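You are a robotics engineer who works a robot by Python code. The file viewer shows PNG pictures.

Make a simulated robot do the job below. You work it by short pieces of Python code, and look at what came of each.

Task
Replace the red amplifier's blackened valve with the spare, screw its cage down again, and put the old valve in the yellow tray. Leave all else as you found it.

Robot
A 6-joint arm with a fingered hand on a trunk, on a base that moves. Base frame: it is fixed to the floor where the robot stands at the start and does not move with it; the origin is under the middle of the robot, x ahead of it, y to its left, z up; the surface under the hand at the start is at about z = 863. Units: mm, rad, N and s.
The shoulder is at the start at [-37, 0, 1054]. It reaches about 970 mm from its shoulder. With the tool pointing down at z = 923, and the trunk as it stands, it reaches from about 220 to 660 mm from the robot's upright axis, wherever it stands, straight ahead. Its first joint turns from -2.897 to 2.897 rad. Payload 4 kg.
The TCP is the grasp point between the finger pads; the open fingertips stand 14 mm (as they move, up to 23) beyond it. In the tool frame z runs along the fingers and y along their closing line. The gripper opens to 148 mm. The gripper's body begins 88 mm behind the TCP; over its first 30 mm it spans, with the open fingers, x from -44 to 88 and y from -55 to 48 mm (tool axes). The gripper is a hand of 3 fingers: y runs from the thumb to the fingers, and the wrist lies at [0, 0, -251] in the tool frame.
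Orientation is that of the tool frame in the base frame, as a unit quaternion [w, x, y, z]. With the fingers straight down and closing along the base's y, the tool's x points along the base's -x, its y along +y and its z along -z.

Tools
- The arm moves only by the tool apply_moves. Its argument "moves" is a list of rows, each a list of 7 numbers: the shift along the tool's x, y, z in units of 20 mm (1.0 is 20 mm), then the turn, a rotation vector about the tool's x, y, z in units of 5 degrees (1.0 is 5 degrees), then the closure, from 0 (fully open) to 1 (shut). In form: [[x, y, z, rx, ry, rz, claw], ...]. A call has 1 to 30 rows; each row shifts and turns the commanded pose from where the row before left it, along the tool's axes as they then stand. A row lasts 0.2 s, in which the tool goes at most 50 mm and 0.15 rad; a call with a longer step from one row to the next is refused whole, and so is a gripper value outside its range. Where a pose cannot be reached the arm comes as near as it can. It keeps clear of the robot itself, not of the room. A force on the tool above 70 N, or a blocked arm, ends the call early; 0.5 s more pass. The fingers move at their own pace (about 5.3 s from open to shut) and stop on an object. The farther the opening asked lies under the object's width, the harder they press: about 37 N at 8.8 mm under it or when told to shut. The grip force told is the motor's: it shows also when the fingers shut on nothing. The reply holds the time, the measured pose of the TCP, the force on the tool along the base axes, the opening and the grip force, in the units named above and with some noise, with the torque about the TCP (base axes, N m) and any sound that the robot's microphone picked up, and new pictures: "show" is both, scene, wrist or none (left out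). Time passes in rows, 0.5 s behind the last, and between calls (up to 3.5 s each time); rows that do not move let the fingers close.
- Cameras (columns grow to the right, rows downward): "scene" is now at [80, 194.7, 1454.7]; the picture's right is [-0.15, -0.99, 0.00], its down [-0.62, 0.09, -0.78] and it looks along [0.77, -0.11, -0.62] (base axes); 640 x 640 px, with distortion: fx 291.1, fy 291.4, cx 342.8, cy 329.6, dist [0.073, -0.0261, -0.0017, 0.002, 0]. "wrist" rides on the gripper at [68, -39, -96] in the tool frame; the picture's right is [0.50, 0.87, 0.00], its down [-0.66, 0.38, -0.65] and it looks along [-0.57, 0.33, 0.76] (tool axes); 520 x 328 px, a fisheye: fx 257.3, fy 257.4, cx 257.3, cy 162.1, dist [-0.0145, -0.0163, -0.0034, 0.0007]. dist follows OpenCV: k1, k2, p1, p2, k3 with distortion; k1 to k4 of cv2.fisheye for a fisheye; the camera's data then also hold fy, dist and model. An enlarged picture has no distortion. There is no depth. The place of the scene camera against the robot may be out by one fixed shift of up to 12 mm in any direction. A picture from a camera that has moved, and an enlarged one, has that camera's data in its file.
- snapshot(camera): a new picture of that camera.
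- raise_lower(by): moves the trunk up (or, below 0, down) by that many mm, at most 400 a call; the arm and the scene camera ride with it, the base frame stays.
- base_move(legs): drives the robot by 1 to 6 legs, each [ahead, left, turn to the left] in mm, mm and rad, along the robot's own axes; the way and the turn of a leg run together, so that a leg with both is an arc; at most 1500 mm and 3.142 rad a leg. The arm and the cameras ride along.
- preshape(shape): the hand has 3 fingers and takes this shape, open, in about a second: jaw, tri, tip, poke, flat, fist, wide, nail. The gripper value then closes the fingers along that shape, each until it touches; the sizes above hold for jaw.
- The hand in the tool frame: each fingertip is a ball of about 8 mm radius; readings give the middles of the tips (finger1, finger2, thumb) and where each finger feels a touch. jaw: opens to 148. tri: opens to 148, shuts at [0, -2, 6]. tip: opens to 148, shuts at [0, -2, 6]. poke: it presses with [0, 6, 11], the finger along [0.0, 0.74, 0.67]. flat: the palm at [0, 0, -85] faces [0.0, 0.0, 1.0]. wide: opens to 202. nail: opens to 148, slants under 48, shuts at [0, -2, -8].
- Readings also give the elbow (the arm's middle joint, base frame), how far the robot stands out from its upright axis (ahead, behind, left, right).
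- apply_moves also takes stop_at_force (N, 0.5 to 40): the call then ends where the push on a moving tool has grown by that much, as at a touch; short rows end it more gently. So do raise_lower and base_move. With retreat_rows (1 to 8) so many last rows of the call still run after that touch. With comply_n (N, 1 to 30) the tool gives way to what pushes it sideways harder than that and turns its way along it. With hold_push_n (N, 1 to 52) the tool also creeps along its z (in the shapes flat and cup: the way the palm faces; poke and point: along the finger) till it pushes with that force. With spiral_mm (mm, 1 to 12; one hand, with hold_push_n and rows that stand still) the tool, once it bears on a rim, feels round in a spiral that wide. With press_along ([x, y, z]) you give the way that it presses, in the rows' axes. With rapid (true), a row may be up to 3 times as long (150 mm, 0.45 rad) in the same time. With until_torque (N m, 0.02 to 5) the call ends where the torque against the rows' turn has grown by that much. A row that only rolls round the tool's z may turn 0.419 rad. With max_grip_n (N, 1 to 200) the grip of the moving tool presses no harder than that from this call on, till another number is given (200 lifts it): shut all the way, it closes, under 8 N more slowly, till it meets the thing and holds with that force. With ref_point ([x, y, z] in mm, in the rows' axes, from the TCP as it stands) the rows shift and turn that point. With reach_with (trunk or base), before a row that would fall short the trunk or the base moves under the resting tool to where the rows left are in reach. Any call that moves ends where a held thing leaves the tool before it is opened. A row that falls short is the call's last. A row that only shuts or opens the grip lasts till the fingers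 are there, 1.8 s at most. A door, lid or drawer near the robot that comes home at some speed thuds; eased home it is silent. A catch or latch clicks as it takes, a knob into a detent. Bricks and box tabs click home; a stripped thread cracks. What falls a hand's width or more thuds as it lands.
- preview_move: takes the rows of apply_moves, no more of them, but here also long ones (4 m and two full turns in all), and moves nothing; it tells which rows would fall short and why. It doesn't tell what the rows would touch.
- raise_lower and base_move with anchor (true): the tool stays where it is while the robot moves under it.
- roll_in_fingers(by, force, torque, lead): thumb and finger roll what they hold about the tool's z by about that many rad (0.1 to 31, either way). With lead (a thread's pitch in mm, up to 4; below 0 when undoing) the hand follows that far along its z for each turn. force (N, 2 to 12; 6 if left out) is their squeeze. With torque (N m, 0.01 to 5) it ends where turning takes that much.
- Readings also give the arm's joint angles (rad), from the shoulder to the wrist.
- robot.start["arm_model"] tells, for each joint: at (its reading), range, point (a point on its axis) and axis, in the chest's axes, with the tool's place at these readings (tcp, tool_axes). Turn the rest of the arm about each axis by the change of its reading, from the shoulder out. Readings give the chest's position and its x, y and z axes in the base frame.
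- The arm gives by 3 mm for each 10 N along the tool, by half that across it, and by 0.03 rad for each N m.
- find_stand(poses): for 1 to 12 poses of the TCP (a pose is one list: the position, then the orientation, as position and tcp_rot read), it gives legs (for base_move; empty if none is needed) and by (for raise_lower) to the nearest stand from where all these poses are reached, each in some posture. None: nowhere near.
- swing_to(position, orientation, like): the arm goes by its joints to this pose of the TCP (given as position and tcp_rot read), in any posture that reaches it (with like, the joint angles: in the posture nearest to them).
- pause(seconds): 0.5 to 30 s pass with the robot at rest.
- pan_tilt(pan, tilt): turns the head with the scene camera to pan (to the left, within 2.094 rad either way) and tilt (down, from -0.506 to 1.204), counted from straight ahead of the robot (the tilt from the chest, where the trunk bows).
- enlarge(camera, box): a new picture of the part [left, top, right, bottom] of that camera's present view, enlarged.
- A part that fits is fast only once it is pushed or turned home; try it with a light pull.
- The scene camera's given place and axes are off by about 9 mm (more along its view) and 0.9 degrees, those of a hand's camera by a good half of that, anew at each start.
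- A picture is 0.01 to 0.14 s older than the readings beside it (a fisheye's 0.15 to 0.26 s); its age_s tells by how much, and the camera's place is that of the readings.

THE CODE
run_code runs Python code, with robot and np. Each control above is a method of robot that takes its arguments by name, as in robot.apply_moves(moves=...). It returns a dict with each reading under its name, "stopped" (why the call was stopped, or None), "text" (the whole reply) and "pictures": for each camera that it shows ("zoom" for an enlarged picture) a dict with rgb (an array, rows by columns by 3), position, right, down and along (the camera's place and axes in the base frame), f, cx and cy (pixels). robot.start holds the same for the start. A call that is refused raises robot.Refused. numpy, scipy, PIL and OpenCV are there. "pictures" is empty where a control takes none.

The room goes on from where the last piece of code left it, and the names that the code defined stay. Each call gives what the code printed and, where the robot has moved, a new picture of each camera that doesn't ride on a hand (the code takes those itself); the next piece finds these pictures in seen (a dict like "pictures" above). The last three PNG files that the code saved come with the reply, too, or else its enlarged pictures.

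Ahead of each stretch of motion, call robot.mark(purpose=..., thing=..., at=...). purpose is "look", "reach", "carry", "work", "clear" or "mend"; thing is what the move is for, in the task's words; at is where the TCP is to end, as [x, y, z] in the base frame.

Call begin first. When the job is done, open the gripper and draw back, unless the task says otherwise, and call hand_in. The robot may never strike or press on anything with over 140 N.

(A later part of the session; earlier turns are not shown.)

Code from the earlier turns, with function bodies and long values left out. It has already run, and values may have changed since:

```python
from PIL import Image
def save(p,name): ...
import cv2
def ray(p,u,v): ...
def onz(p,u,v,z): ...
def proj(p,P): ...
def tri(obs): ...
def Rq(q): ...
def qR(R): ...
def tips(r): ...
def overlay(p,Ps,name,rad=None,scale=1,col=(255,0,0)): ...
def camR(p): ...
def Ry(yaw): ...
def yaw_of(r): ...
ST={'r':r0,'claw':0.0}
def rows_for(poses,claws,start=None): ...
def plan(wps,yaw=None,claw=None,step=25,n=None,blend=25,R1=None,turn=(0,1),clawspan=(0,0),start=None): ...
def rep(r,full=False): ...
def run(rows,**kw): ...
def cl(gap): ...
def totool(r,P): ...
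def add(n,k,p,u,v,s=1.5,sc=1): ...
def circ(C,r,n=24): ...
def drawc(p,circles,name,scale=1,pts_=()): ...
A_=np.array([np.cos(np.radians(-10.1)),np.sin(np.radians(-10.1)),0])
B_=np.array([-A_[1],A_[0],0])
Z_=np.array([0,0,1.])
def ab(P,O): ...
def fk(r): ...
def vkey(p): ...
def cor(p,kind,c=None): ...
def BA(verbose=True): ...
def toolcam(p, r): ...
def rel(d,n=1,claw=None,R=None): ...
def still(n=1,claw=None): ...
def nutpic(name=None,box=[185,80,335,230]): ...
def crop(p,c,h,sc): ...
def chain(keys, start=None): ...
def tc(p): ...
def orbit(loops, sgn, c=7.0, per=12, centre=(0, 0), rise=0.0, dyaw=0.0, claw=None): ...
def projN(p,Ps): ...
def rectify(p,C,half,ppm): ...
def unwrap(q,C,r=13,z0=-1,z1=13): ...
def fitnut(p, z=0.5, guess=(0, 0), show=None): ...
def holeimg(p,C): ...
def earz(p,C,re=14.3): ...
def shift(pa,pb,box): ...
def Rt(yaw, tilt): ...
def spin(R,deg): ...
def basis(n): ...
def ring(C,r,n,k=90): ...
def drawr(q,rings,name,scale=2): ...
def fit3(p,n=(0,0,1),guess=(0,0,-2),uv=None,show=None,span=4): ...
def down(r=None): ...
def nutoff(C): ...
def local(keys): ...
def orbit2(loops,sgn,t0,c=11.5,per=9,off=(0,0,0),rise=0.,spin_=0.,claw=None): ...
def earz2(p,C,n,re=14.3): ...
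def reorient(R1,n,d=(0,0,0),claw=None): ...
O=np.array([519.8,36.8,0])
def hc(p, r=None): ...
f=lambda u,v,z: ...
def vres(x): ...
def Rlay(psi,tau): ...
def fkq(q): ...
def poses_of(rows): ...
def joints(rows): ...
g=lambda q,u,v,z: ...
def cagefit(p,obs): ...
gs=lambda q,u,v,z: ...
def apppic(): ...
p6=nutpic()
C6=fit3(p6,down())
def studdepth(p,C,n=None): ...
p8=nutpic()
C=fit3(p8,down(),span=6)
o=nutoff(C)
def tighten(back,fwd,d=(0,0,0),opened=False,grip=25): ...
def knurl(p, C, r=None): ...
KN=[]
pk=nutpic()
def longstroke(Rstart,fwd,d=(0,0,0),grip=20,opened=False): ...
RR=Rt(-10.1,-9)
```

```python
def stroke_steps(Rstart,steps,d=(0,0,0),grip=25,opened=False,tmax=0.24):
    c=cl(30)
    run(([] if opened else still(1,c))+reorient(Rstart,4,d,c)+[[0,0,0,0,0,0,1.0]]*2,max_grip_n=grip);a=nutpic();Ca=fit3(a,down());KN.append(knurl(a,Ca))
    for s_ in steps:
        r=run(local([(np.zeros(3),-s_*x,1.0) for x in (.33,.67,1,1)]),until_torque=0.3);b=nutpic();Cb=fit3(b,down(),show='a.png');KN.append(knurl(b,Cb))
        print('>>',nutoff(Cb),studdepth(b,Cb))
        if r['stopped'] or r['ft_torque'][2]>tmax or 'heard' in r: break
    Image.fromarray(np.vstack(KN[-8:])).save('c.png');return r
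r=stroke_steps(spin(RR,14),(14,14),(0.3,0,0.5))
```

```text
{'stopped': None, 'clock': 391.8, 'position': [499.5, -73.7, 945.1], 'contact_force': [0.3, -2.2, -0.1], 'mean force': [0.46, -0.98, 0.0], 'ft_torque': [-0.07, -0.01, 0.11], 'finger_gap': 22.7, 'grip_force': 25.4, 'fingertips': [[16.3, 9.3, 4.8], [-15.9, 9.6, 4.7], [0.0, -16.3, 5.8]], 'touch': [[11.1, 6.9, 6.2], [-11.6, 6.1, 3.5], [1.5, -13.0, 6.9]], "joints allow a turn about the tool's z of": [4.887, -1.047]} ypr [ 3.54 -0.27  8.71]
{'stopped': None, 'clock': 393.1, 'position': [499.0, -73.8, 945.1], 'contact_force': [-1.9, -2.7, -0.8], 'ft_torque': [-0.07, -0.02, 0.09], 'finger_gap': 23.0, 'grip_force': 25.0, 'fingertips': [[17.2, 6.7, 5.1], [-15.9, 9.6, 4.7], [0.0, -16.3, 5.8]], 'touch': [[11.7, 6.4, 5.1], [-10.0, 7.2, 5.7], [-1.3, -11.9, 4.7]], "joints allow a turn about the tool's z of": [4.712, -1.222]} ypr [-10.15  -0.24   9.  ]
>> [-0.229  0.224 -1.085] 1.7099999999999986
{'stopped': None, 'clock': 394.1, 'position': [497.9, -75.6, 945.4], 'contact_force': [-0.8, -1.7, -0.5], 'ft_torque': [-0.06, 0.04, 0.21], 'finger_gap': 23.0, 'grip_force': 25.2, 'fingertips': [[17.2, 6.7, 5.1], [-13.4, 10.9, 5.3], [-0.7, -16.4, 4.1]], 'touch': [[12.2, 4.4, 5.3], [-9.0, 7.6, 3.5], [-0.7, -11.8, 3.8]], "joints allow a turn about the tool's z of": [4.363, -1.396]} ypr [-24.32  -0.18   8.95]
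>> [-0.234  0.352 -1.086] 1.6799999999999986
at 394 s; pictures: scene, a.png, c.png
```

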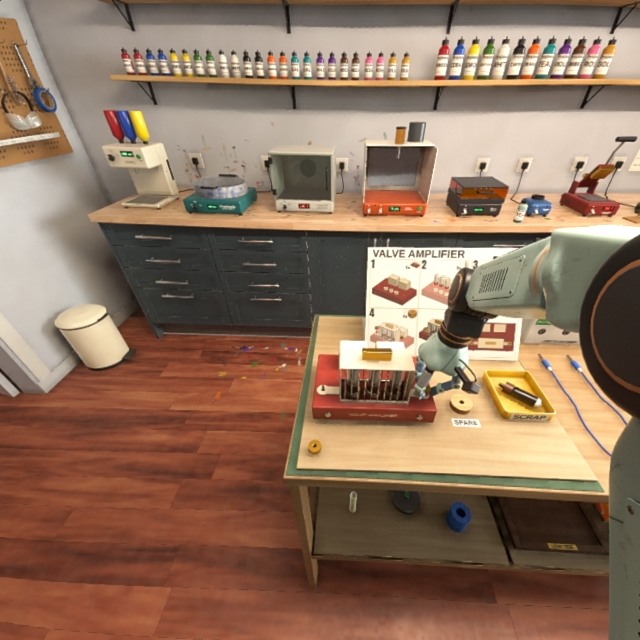

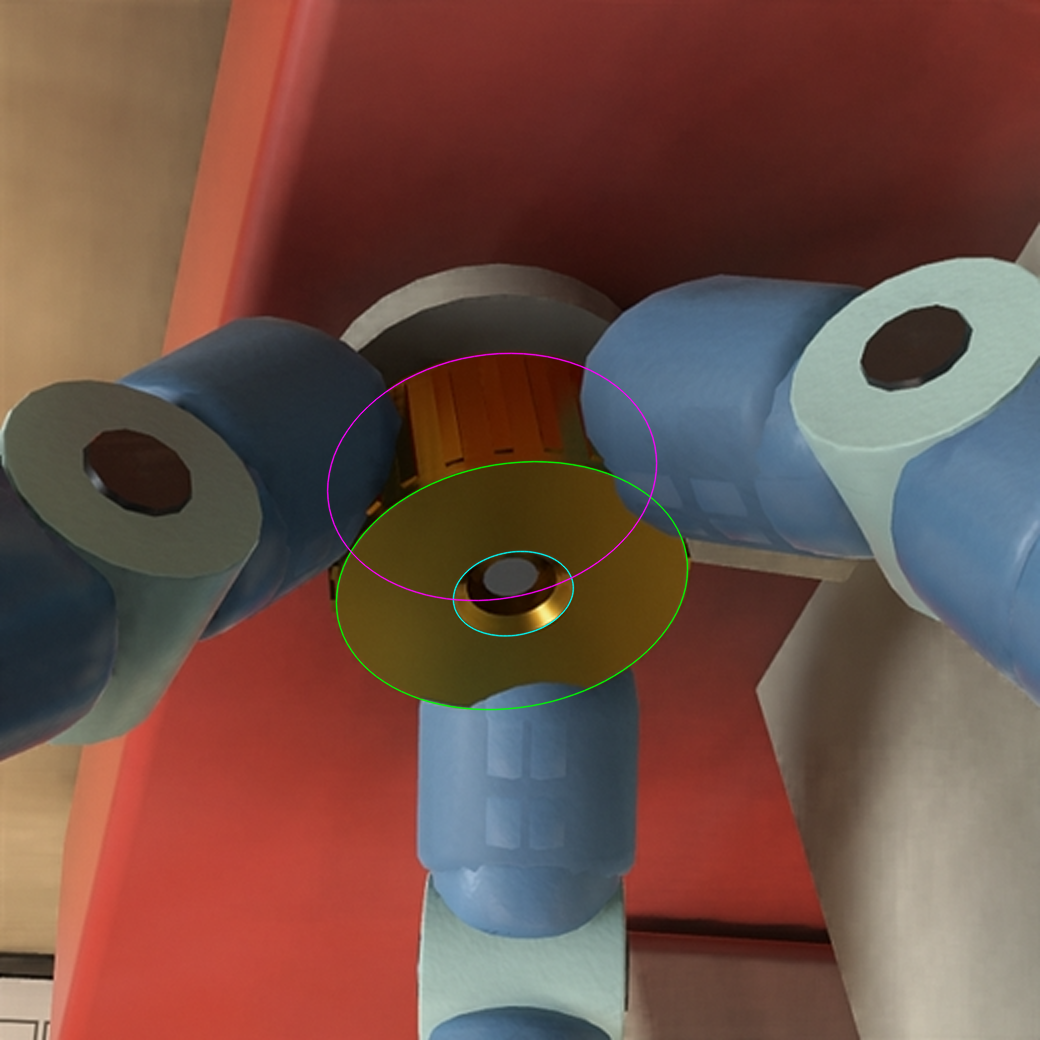

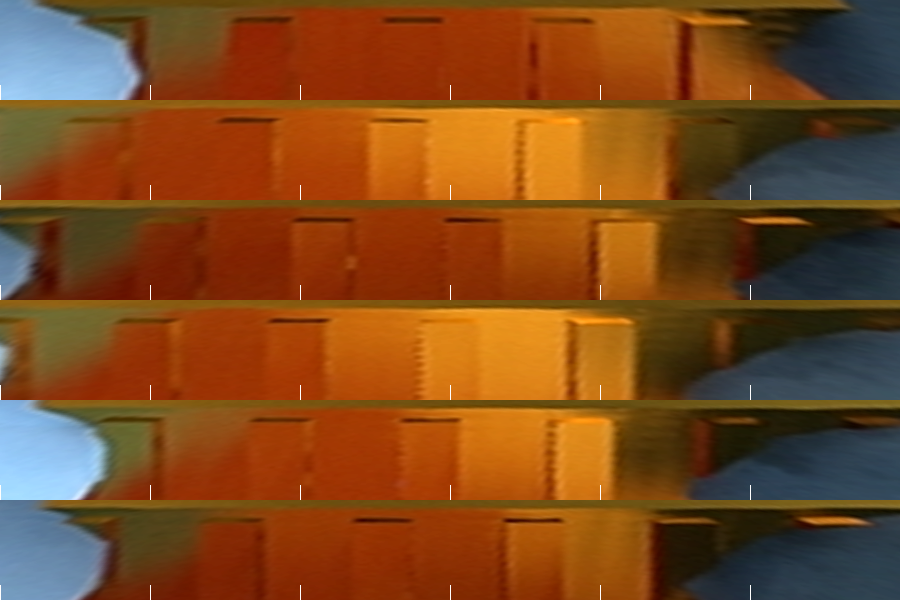

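```python
robot.mark(purpose='clear',thing="the cage's right thumb nut",at=[496,-92,980])
r=run(still(1,cl(38)));pR=nutpic();print(studdepth(pR,fit3(pR,down())))
robot.mark(purpose='reach',thing="the cage's left thumb nut",at=[430,177,890])
P=np.array(r['position']);L_=np.array([430.3,177,0])
rows=plan([P-B_*6+Z_*24,P-B_*22+Z_*38,P-A_*125-B_*18+Z_*35,L_+Z_*965,L_+Z_*912],-70.1,n=26,blend=40,turn=(0.3,0.8));rows+=[[0,0,0,0,0,0,rows[-1][6]]]*2
def handpts(P,R,rt=26):
    out=[]
    for az in (30,150,270):
        e=np.array([np.cos(np.radians(az)),np.sin(np.radians(az)),0]);K=[e*rt+[0,0,6],e*(rt+11)+[0,0,-8],e*60+[0,0,-36],e*42+[0,0,-85]]
        for a,b in zip(K,K[1:]): out+=[P+R@(a+(b-a)*t) for t in np.linspace(0,1,6)]
    return np.array(out)
def clearance(rows):
    res=[]
    for P,R in poses_of(rows):
        H=np.array([ab(x,O) for x in handpts(P,R)]);d=1e9
        for lo,hi in (([-31,-76,922],[31,76,1029]),([-45,-134,870],[122,134,922]),([75,-77,922],[125,77,990])):
            d=min(d,np.linalg.norm(np.maximum(0,np.maximum(lo-H,H-hi)),axis=1).min()-9)
        res.append(round(d))
    return res
cz=clearance(rows);print(cz)
if min(cz)>=7:
    r=run(rows)
    p9=apppic();C=fit3(p9,down(),guess=(0,0,21),show='a.png',span=6);print(nutoff(C))
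```

```text
{'stopped': None, 'clock': 396.0, 'position': [498.4, -75.6, 945.1], 'contact_force': [0.6, 0.2, 0.9], 'mean force': [-0.41, -0.4, -0.58], 'ft_torque': [0.0, 0.0, -0.02], 'finger_gap': 38.8, 'grip_force': 0.0, 'fingertips': [[23.2, 12.2, 5.4], [-23.3, 13.0, 6.2], [0.2, -26.6, 5.7]], "joints allow a turn about the tool's z of": [4.363, -1.396]} ypr [-24.56  -0.08   8.82]
1.8299999999999985
[3, 6, 11, 22, 32, 40, 39, 39, 38, 39, 33, 26, 24, 23, 22, 22, 22, 22, 23, 23, 22, 22, 25, 25, 24, 19, 19, 19]
at 396 s; pictures: scene, 363_zoom.png
```

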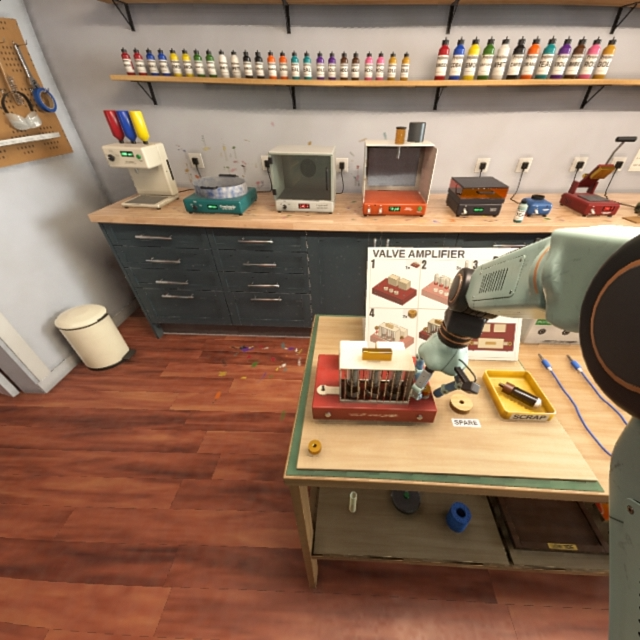

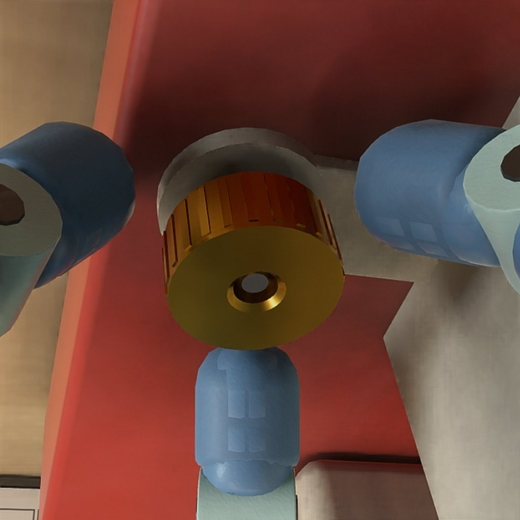

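```python
r=run(rows)
p9=apppic();C=fit3(p9,down(),guess=(0,0,21),show='a.png',span=6);print(nutoff(C))
```

```text
{'stopped': None, 'clock': 401.7, 'position': [428.7, 179.6, 910.7], 'contact_force': [-0.1, 0.0, -0.2], 'mean force': [-0.32, -0.29, -0.32], 'ft_torque': [-0.01, -0.01, 0.01], 'finger_gap': 38.9, 'grip_force': 0.0, 'fingertips': [[23.2, 12.2, 5.4], [-23.3, 13.0, 6.2], [0.2, -26.6, 5.7]], "joints allow a turn about the tool's z of": [2.793, -2.967]} ypr [-69.8   -0.09   0.07]
[-0.281 -0.599 21.64 ]
at 402 s; pictures: scene, a.png
```

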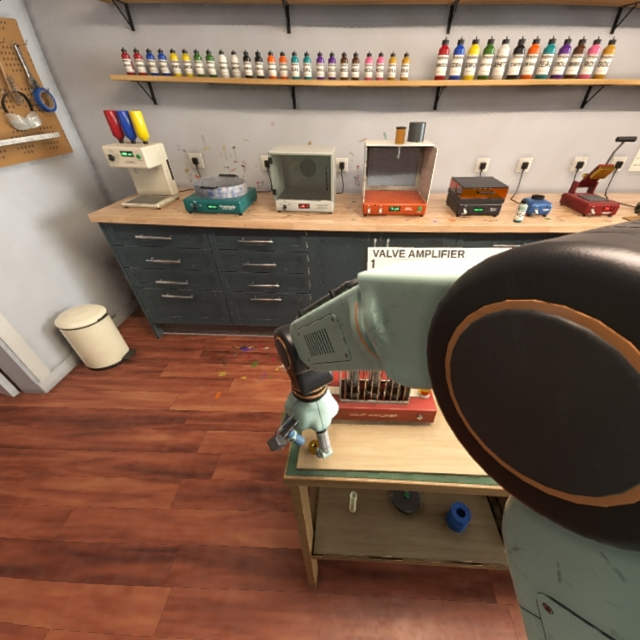

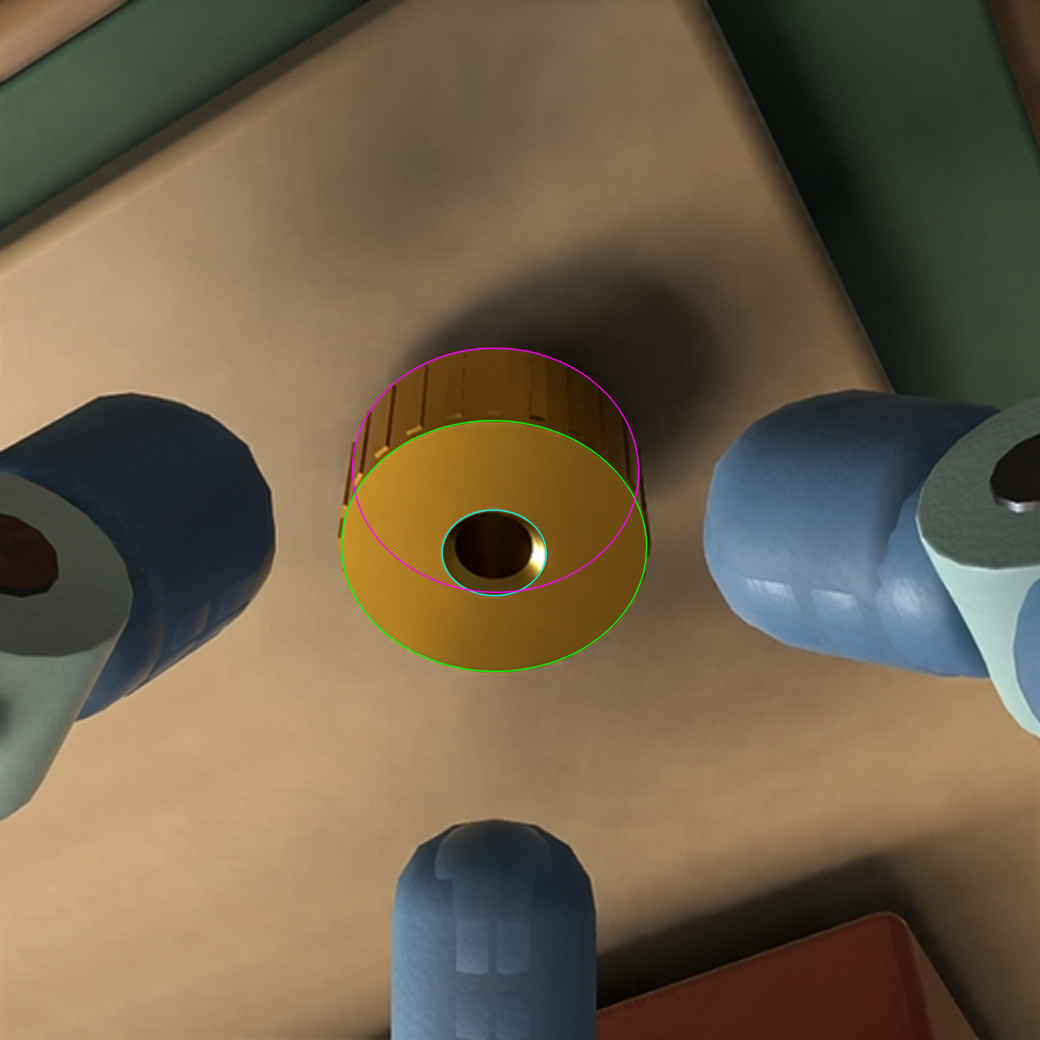

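```python
d=nutoff(C)+[0,0,0];n=down();dv=n*(d@n);dh=d-dv;c=cl(34)
r=run(local([(dh+dv*.3,0,c),(dh+dv*.7,0,c),(dh+dv*.93,0,c),(d,0,c),(d,0,1.0)]),max_grip_n=12)
p2=nutpic();C2=fit3(p2,down());print(nutoff(C2))
robot.mark(purpose='carry',thing="the cage's left thumb nut",at=[538,148,950])
P=np.array(r['position']);SL=np.array([538.6,148,0])
if r.get('touch') and all(r['touch']):
    rows=plan([[P[0],P[1],972],SL+B_*24+Z_*984,SL+Z_*979],-64.5,n=14,blend=40,turn=(0.15,0.8));rows+=[[0,0,0,0,0,0,1.0]]*2
    print(clearance(rows))
    r=run(rows);rp3=r
    p3=nutpic();C3=fit3(p3,down(),show='a.png');print(nutoff(C3))
    p3b=robot.enlarge(camera='wrist',box=[210,80,310,180])['pictures']['zoom'];overlay(p3b,[],'b.png',None,2)
```

```text
{'stopped': None, 'clock': 403.8, 'position': [429.7, 178.8, 890.4], 'contact_force': [0.7, 0.2, 0.2], 'ft_torque': [-0.05, -0.03, -0.04], 'finger_gap': 21.2, 'grip_force': 12.2, 'fingertips': [[15.1, 8.6, 4.9], [-15.9, 8.3, 4.7], [-0.1, -17.8, 5.5]], 'touch': [[12.8, 7.0, 5.7], [-9.9, 6.2, 6.1], [0.1, -12.0, 5.5]], "joints allow a turn about the tool's z of": [2.793, -2.967]} ypr [-69.8   -0.09   0.07]
[ 0.881 -0.081 -0.902]
[12, 18, 26, 26, 24, 18, 15, 18, 21, 23, 24, 20, 10, 3, 3, 3]
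{'stopped': None, 'clock': 407.3, 'position': [539.0, 145.4, 980.0], 'contact_force': [-1.1, -0.3, -0.2], 'mean force': [0.41, -0.04, -0.56], 'ft_torque': [0.0, 0.01, 0.0], 'finger_gap': 21.1, 'grip_force': 12.2, 'fingertips': [[15.1, 8.6, 4.9], [-15.5, 9.1, 6.6], [-0.1, -17.8, 5.5]], 'touch': [[11.3, 7.3, 5.3], [-10.8, 6.0, 6.3], [-0.4, -11.5, 5.0]], "joints allow a turn about the tool's z of": [3.142, -2.793]} ypr [-65.09   0.25  -0.03]
[-0.197  0.505 -0.229]
at 407 s; pictures: scene, a.png, b.png
```

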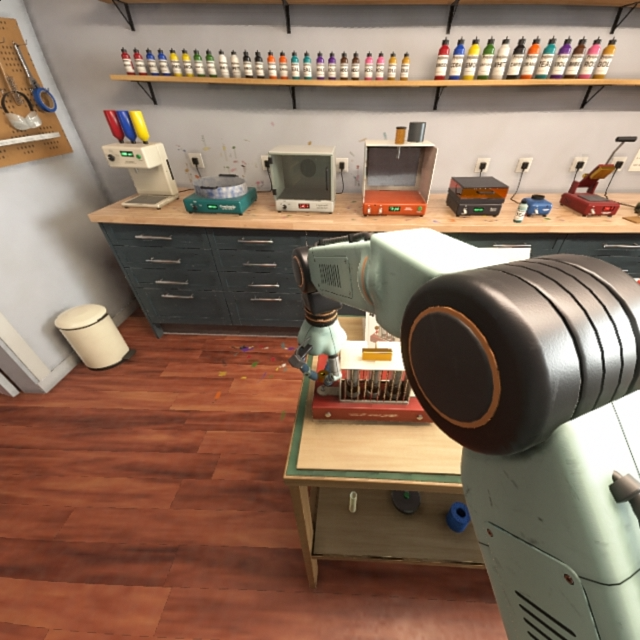

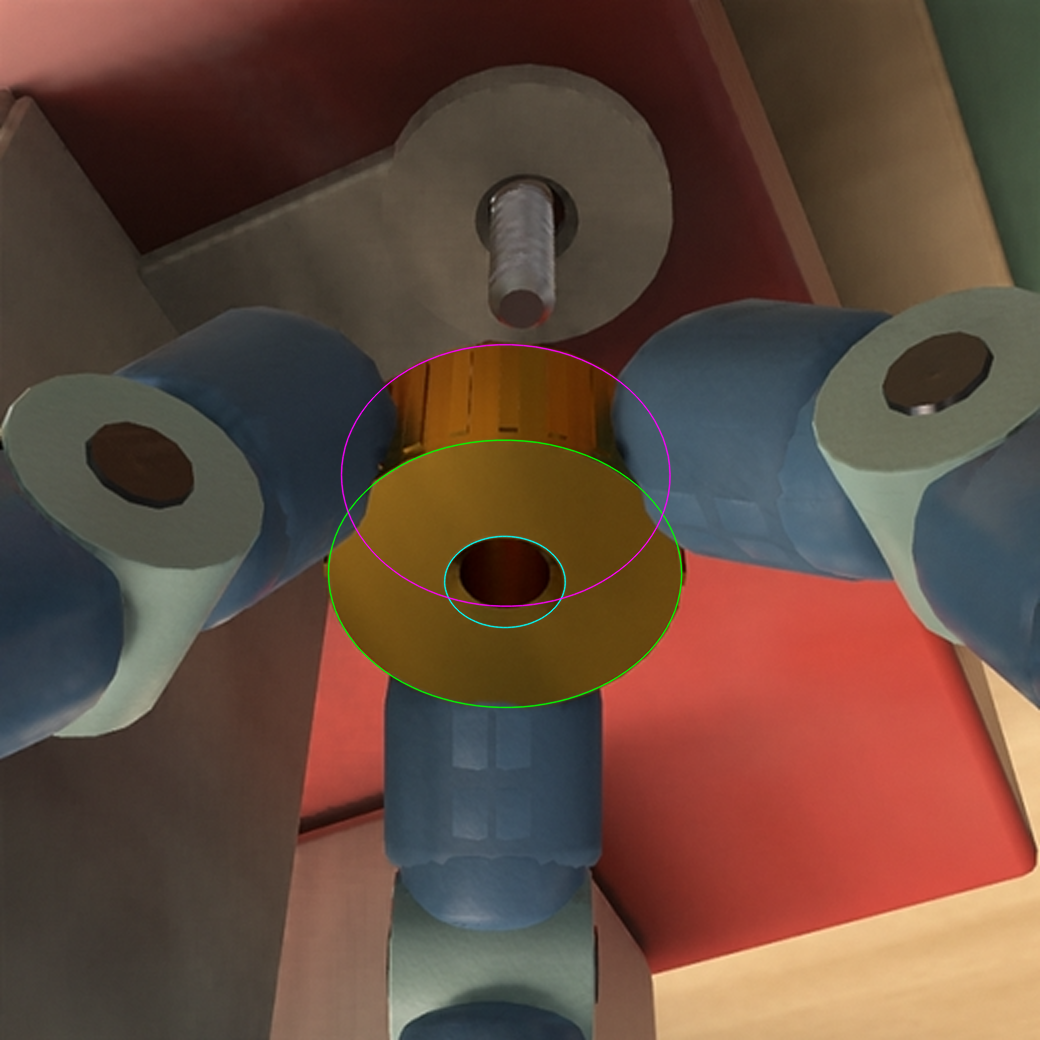

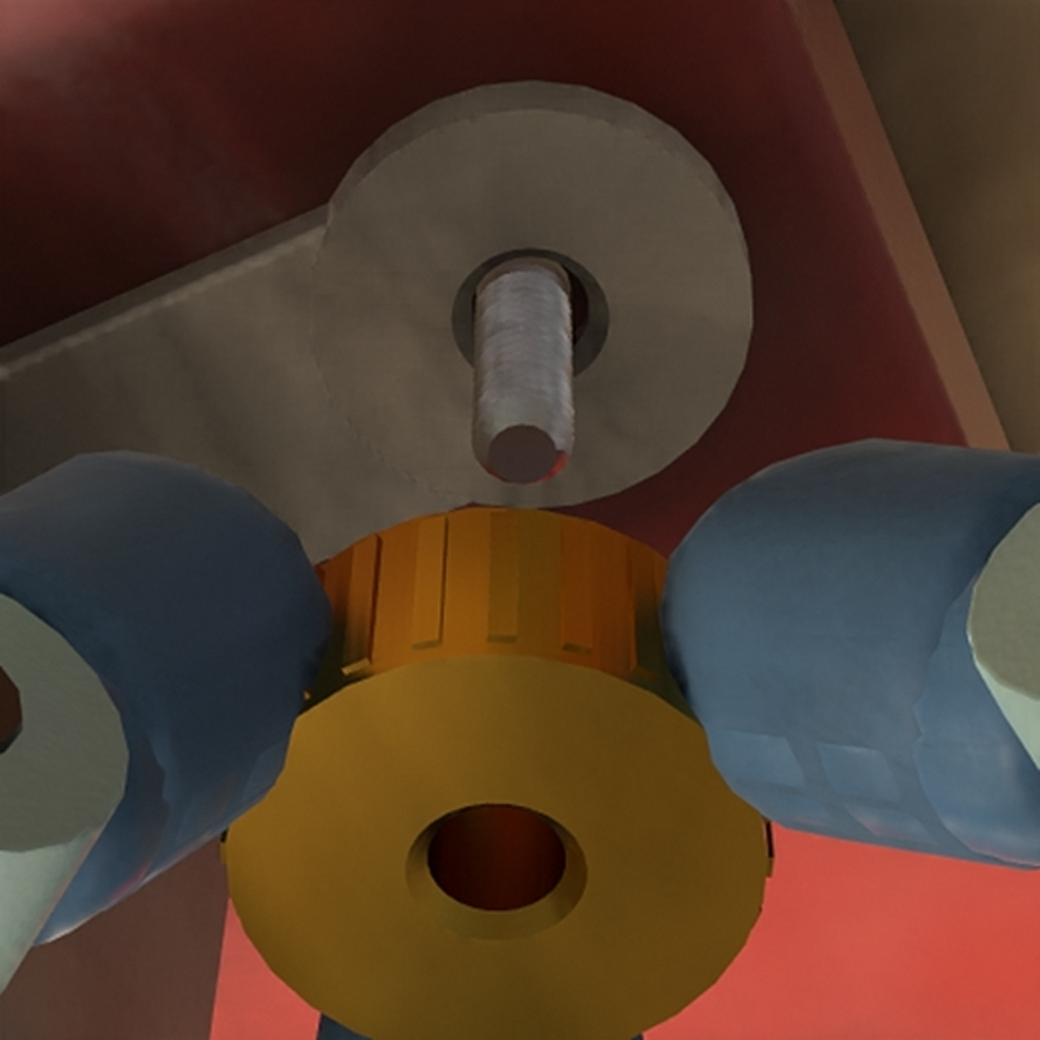

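```python
q=tc(p3b);n=down()
for z in (35.5,36.5,37.5):
    st=g(q,522,454,z);e=st-C3;e-=n*(e@n)
    print(z,st,e,'ear dia',np.linalg.norm(g(q,310,310,z+15.9)-g(q,753,310,z+15.9)),np.linalg.norm(g(q,531,109,z+15.9)-g(q,531,508,z+15.9)))
e=g(q,522,454,36.6)-C3;dh=e-n*(e@n);dh[0]-=0.3;print(dh)
r=run(local([(dh*.7+n*4,0,1.0),(dh+n*9,0,1.0),(dh+n*14,0,1.0)]+[(dh+n*z,0,1.0) for z in np.arange(16.5,38,2.2)]),stop_at_force=3)
p4=nutpic();C4=fit3(p4,down(),show='a.png');print(nutoff(C4),earz2(p4,C4,down()),studdepth(p4,C4))
Image.fromarray(np.hstack([holeimg(p6,C6),holeimg(p4,C4)])).save('b.png')
```

```text
35.5 [ 0.784  1.862 35.5  ] [2.211 0.244 0.01 ] ear dia 27.866090139900198 28.03827113263945
36.5 [ 0.248  2.175 36.5  ] [1.679 0.556 0.007] ear dia 28.060151994860277 28.23353207088221
37.5 [-0.288  2.487 37.5  ] [1.148 0.867 0.005] ear dia 28.254213849820363 28.428793009124938
[1.326 0.587 0.007]
{'stopped': "stopped in row 11: the force on the tool changed by as much as was asked; the commanded pose now lies on the row's line, as far along as the tool got", 'clock': 410.1, 'position': [537.9, 148.6, 950.2], 'contact_force': [-0.7, -0.1, -0.4], 'ft_torque': [0.0, 0.01, -0.01], 'finger_gap': 21.2, 'grip_force': 11.4, 'fingertips': [[15.1, 8.6, 4.9], [-14.4, 8.8, 5.4], [-0.1, -17.8, 5.5]], 'touch': [[12.0, 5.8, 5.7], [-10.7, 6.2, 4.1], [0.1, -12.1, 6.0]], "joints allow a turn about the tool's z of": [3.142, -2.793], 'stopped in row 11': "the force on the tool changed by as much as was asked; the commanded pose now lies on the row's line, as far along as the tool got"} ypr [-65.09   0.25  -0.03]
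[ 0.008  0.097 -0.502] 25.980000000000125 5.909999999999995
at 410 s; pictures: scene, a.png, b.png
```

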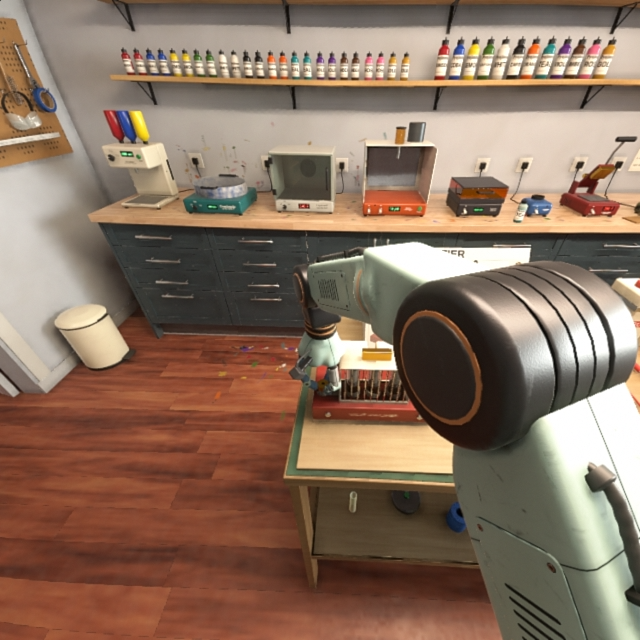

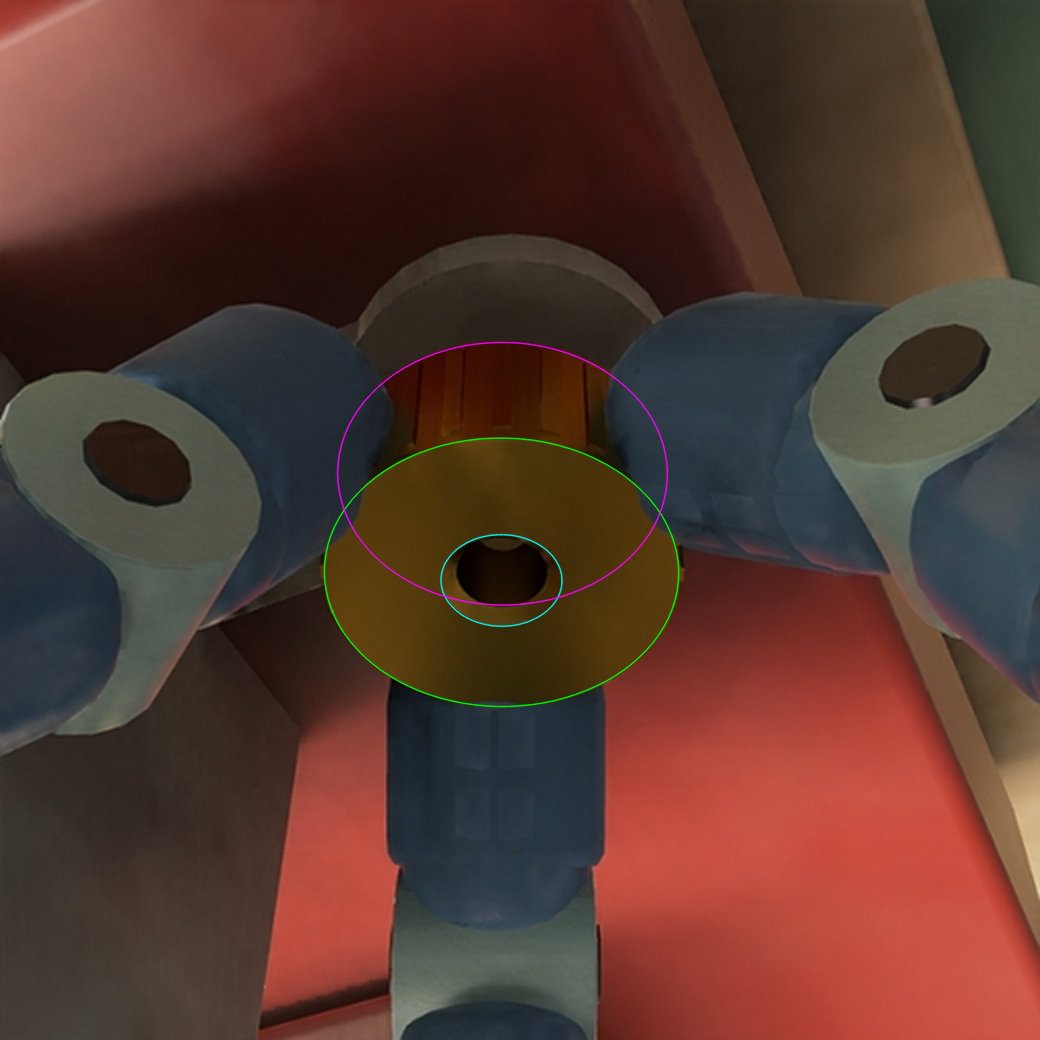

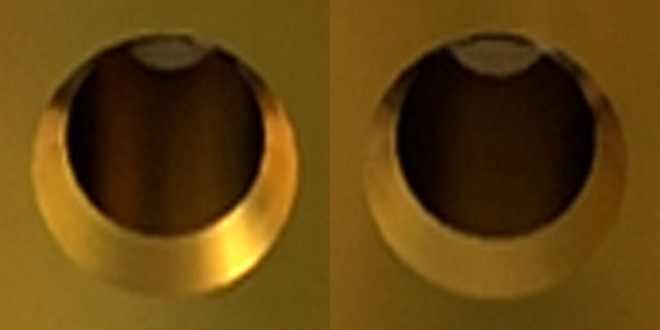

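```python
robot.mark(purpose='work',thing="the cage's left thumb nut",at=[538,148,945])
n=down();z0=np.zeros(3);c=cl(30)
r=run(local([(n*1.2,-2,1.0),(n*1.6,-7,1.0),(n*1.7,-12,1.0),(n*1.7,-12,1.0),(n*1.7,-12,1.0)]))
r=run(local([(z0,0,c),(-n*.8,7,c),(-n*1.6,14,c),(-n*1.6,14,1.0),(n*0,10,1.0),(n*.2,5,1.0),(n*.3,0,1.0),(n*.3,0,1.0),(n*.3,0,1.0)]))
r=run(rel([0,0,2.8+max(0,r['mean force'][2])*.45],3)+still(3));p6b=nutpic();C6b=fit3(p6b,down(),show='a.png');print(nutoff(C6b),earz2(p6b,C6b,down()),studdepth(p6b,C6b))
```

```text
{'stopped': None, 'clock': 411.2, 'position': [537.9, 148.5, 949.9], 'contact_force': [-0.6, -0.1, 3.3], 'mean force': [-1.02, 0.36, 2.29], 'ft_torque': [0.01, 0.01, 0.03], 'finger_gap': 20.6, 'grip_force': 11.9, 'fingertips': [[16.5, 7.8, 4.9], [-15.4, 8.5, 6.2], [0.3, -18.3, 5.8]], 'touch': [[12.3, 5.3, 4.6], [-9.9, 5.3, 5.6], [0.3, -11.3, 5.6]], "joints allow a turn about the tool's z of": [2.967, -2.967]} ypr [-76.6   0.    0. ]
{'stopped': None, 'clock': 414.9, 'position': [538.0, 148.0, 949.2], 'contact_force': [-0.7, -1.3, 3.0], 'mean force': [0.23, -0.91, 1.71], 'ft_torque': [-0.05, -0.01, 0.03], 'finger_gap': 22.4, 'grip_force': 11.6, 'fingertips': [[16.9, 9.3, 4.6], [-14.4, 8.7, 4.2], [0.0, -18.1, 4.3]], 'touch': [[12.5, 6.4, 4.7], [-10.5, 7.1, 5.4], [-1.1, -11.6, 4.8]], "joints allow a turn about the tool's z of": [2.967, -2.967]} ypr [-76.6   -0.09   0.07]
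{'stopped': None, 'clock': 416.2, 'position': [538.3, 147.4, 950.4], 'contact_force': [-0.6, 1.0, -3.2], 'mean force': [-0.71, 0.03, -3.5], 'ft_torque': [0.0, 0.03, 0.02], 'finger_gap': 22.2, 'grip_force': 12.2, 'fingertips': [[16.9, 9.3, 4.6], [-15.1, 9.0, 5.6], [0.6, -17.7, 5.5]], 'touch': [[12.5, 6.0, 4.9], [-10.8, 7.2, 5.0], [-0.8, -12.7, 6.9]], "joints allow a turn about the tool's z of": [2.967, -2.967]} ypr [-76.51  -0.09   0.07]
[ 0.394  0.127 -0.421] 26.100000000000126 5.909999999999995
at 416 s; pictures: scene, a.png
```

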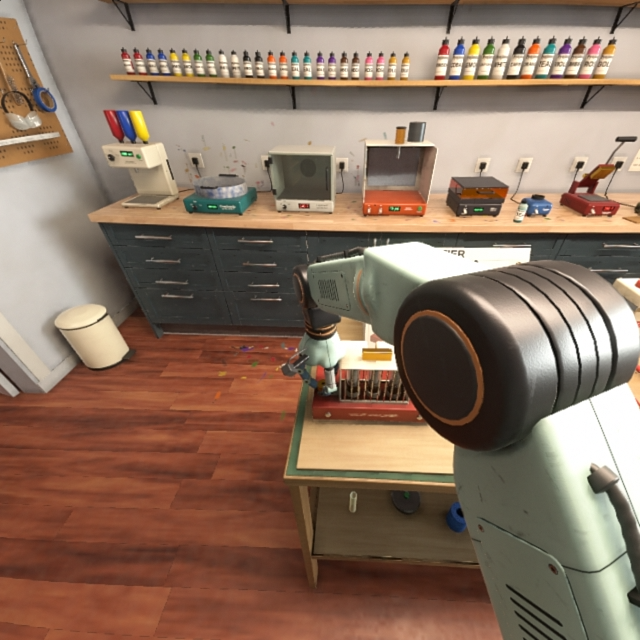

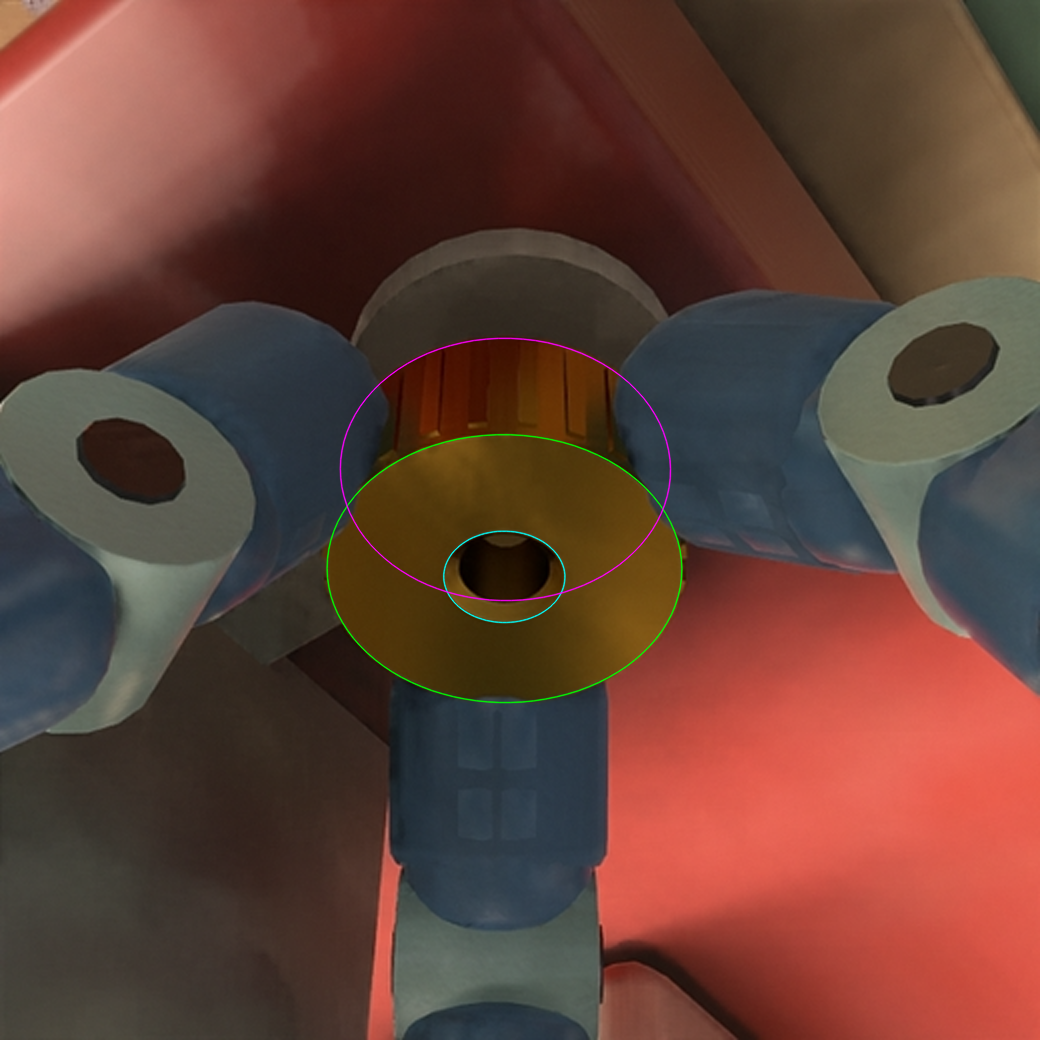

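```python
c=cl(29)
r=run(rel([0,0,-1.5],1)+[[0,0,0,0,0,0,c]]+reorient(Rt(-70.1,4),2,(0.3,0,1.3),c))
off=np.zeros(3);hs=[];h=5.91
for i in range(4):
    r=run(orbit2(3,-1,30,off=off,rise=-0.5));p7=nutpic()
    C=fit3(p7,down(),show='a.png',span=7.2);o=nutoff(C);h2=studdepth(p7,C);print('>>',o,h2,earz2(p7,C,down()));hs.append(holeimg(p7,C))
    off=np.clip((o+[0,0,1.5])*0.4,-.6,.6)
    if r['stopped'] or 'heard' in r or h2<2.4 or h-h2<0.2: break
    h=h2
Image.fromarray(np.hstack(hs)).save('b.png')
```

```text
{'stopped': None, 'clock': 417.9, 'position': [538.3, 149.8, 948.5], 'contact_force': [-0.7, -0.9, 0.6], 'ft_torque': [-0.01, 0.03, -0.02], 'finger_gap': 28.9, 'grip_force': 0.1, 'fingertips': [[18.8, 10.4, 5.3], [-19.7, 11.2, 5.9], [-0.1, -21.7, 6.8]], "joints allow a turn about the tool's z of": [2.967, -2.967]} ypr [-70.31  -3.29  -1.89]
{'stopped': None, 'clock': 424.1, 'position': [538.2, 149.5, 948.8], 'contact_force': [0.3, 0.6, 0.9], 'ft_torque': [-0.02, 0.02, 0.02], 'finger_gap': 29.9, 'grip_force': 0.0, 'fingertips': [[18.8, 10.4, 5.3], [-19.3, 11.1, 6.2], [0.5, -21.2, 5.2]], "joints allow a turn about the tool's z of": [2.967, -2.967]} ypr [-70.31  -3.2   -1.95]
>> [-0.982  0.326 -0.944] 5.159999999999995 25.150000000000112
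{'stopped': None, 'clock': 430.6, 'position': [537.4, 149.3, 946.5], 'contact_force': [0.4, -0.4, 0.2], 'ft_torque': [-0.03, 0.01, -0.01], 'finger_gap': 29.2, 'grip_force': 0.1, 'fingertips': [[18.8, 10.4, 5.3], [-19.3, 11.1, 6.2], [0.6, -19.4, 5.8]], "joints allow a turn about the tool's z of": [2.967, -2.967]} ypr [-70.31  -3.2   -1.95]
>> [-1.662 -0.206 -2.435] 4.469999999999996 24.440000000000104
{'stopped': None, 'clock': 436.8, 'position': [538.0, 148.8, 947.7], 'contact_force': [0.7, 0.6, 0.6], 'ft_torque': [-0.04, -0.02, 0.0], 'finger_gap': 27.9, 'grip_force': 0.0, 'fingertips': [[18.8, 10.4, 5.3], [-20.7, 11.2, 6.2], [0.3, -20.5, 6.4]], "joints allow a turn about the tool's z of": [2.967, -2.967]} ypr [-70.32  -3.13  -1.86]
>> [-3.159 -0.84  -0.519] 3.7499999999999964 23.750000000000092
{'stopped': None, 'clock': 443.1, 'position': [538.3, 149.3, 946.7], 'contact_force': [-0.3, 0.1, -0.3], 'ft_torque': [0.01, 0.02, 0.0], 'finger_gap': 27.5, 'grip_force': 0.1, 'fingertips': [[18.8, 10.4, 5.3], [-20.7, 11.2, 6.2], [0.2, -21.9, 5.3]], "joints allow a turn about the tool's z of": [2.967, -2.967]} ypr [-70.32  -3.13  -1.86]
>> [-0.481 -0.185 -1.333] 3.089999999999997 22.960000000000086
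at 443 s; pictures: scene, a.png, b.png
```

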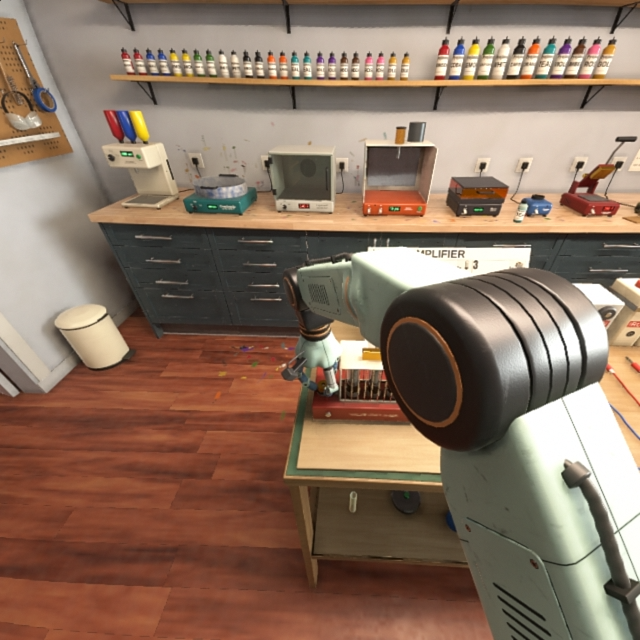

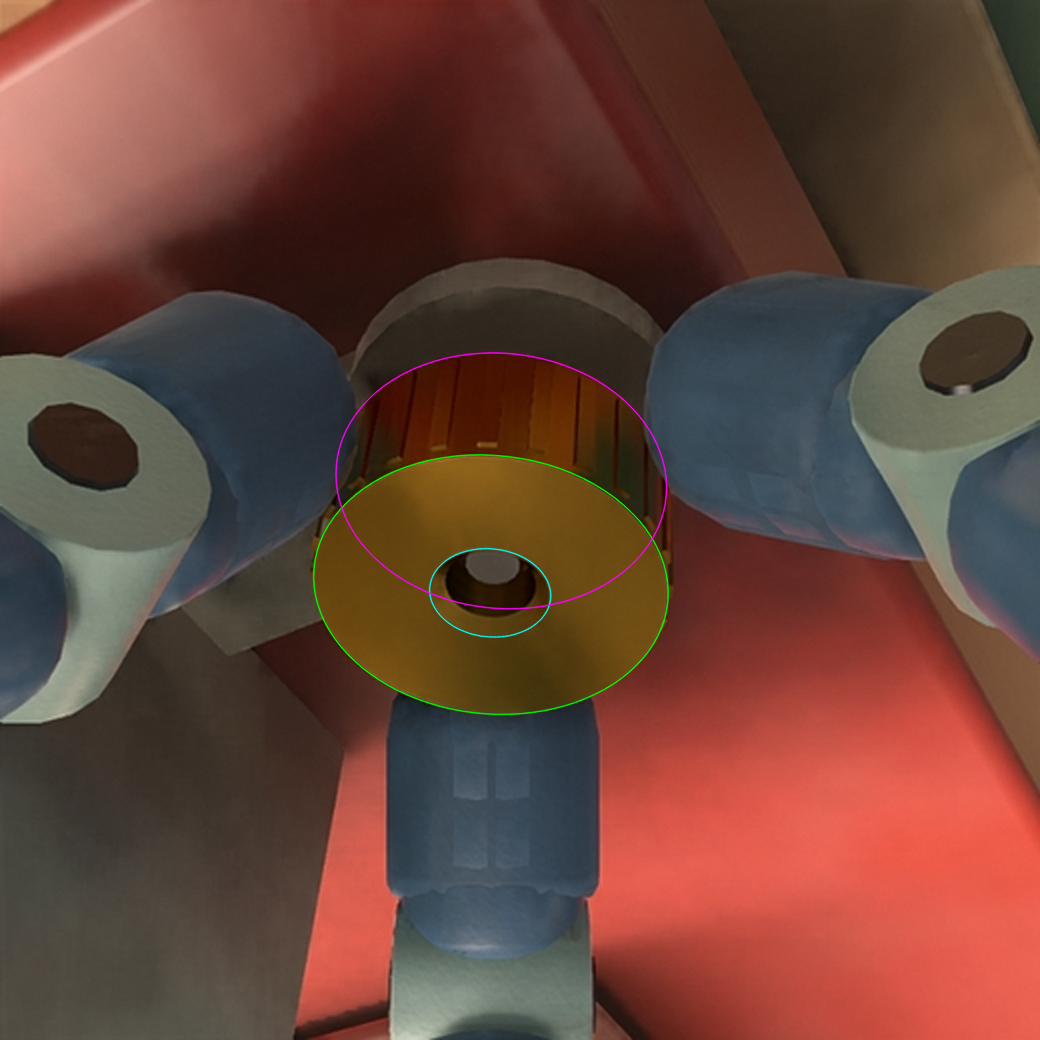

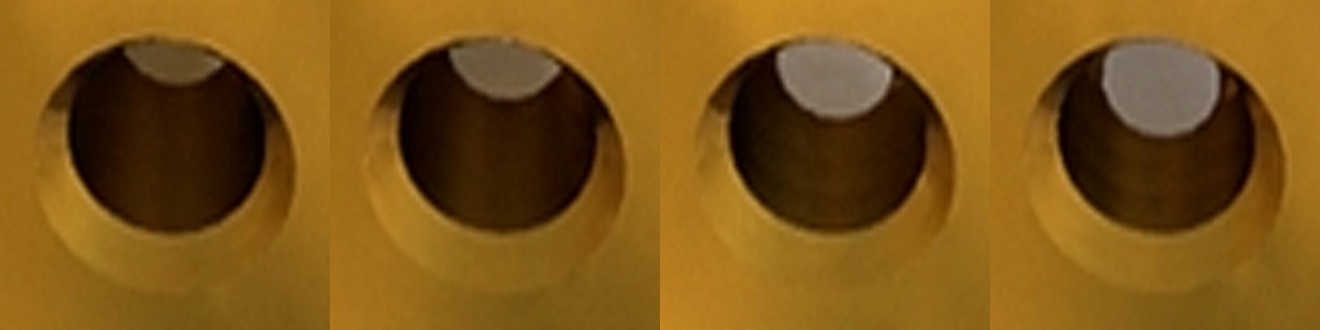

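```python
for i in range(2):
    r=run(orbit2(3,-1,30,off=off,rise=-0.6));p7=nutpic()
    C=fit3(p7,down(),show='a.png',span=7.2);o=nutoff(C);h2=studdepth(p7,C);print('>>',o,h2,earz2(p7,C,down()))
    off=np.clip((o+[0.7,0,1.5])*0.4,-.6,.6)
    if r['stopped'] or 'heard' in r: break
RL=Rt(-70.1,10);KN=[]
if h2<2.05 and not r['stopped'] and 'heard' not in r:
    r=stroke_steps(spin(RL,13),(13,13),off+[0,0,-0.3],opened=True)
```

```text
{'stopped': None, 'clock': 449.4, 'position': [537.9, 149.2, 944.7], 'contact_force': [-0.2, 0.5, -0.7], 'ft_torque': [-0.02, -0.02, -0.01], 'finger_gap': 29.4, 'grip_force': 0.1, 'fingertips': [[19.1, 11.5, 6.6], [-20.4, 11.5, 4.7], [0.3, -20.7, 5.4]], "joints allow a turn about the tool's z of": [2.967, -2.967]} ypr [-70.32  -3.13  -1.86]
>> [-1.615 -0.094 -2.276] 2.3999999999999977 22.37000000000008
{'stopped': None, 'clock': 455.9, 'position': [538.2, 149.0, 944.5], 'contact_force': [0.1, -0.2, -0.6], 'ft_torque': [-0.01, 0.0, -0.01], 'finger_gap': 29.4, 'grip_force': 0.1, 'fingertips': [[19.1, 11.5, 6.6], [-19.4, 11.2, 6.1], [0.4, -22.0, 5.1]], "joints allow a turn about the tool's z of": [2.967, -2.967]} ypr [-70.32  -3.13  -1.86]
>> [-1.232 -0.113 -1.962] 1.8599999999999985 21.62000000000007
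{'stopped': None, 'clock': 458.1, 'position': [538.2, 149.0, 945.8], 'contact_force': [-1.0, 0.9, -0.6], 'mean force': [-0.48, 0.17, -0.1], 'ft_torque': [0.11, 0.0, -0.04], 'finger_gap': 24.8, 'grip_force': 17.8, 'fingertips': [[15.8, 9.5, 4.7], [-16.4, 7.5, 4.3], [0.0, -18.3, 4.9]], 'touch': [[11.8, 7.4, 5.8], [-11.3, 7.0, 3.6], [0.0, -13.2, 3.8]], "joints allow a turn about the tool's z of": [3.142, -2.793]} ypr [-56.6   -8.54  -5.2 ]
{'stopped': None, 'clock': 459.4, 'position': [538.5, 148.5, 946.1], 'contact_force': [2.1, -0.2, -0.1], 'ft_torque': [0.09, -0.05, 0.07], 'finger_gap': 23.7, 'grip_force': 24.9, 'fingertips': [[16.3, 7.8, 4.2], [-13.6, 9.9, 5.0], [0.0, -16.4, 4.7]], 'touch': [[13.0, 4.5, 5.7], [-10.2, 8.1, 4.5], [0.8, -11.7, 3.7]], "joints allow a turn about the tool's z of": [2.793, -2.967]} ypr [-69.66  -8.7   -5.28]
>> [-0.013  0.377 -1.285] 1.7999999999999987
{'stopped': None, 'clock': 460.5, 'position': [538.7, 149.4, 945.7], 'contact_force': [0.0, -2.4, 0.3], 'ft_torque': [0.07, -0.03, 0.06], 'finger_gap': 24.0, 'grip_force': 24.7, 'fingertips': [[14.8, 8.7, 5.2], [-15.3, 8.6, 4.5], [0.0, -16.4, 4.7]], 'touch': [[12.2, 7.0, 4.5], [-11.8, 7.1, 5.3], [0.3, -13.6, 4.1]], "joints allow a turn about the tool's z of": [2.618, -3.142]} ypr [-82.46  -8.36  -5.2 ]
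>> [-1.06   0.155 -1.342] 1.7999999999999987
at 461 s; pictures: scene, a.png, c.png
```

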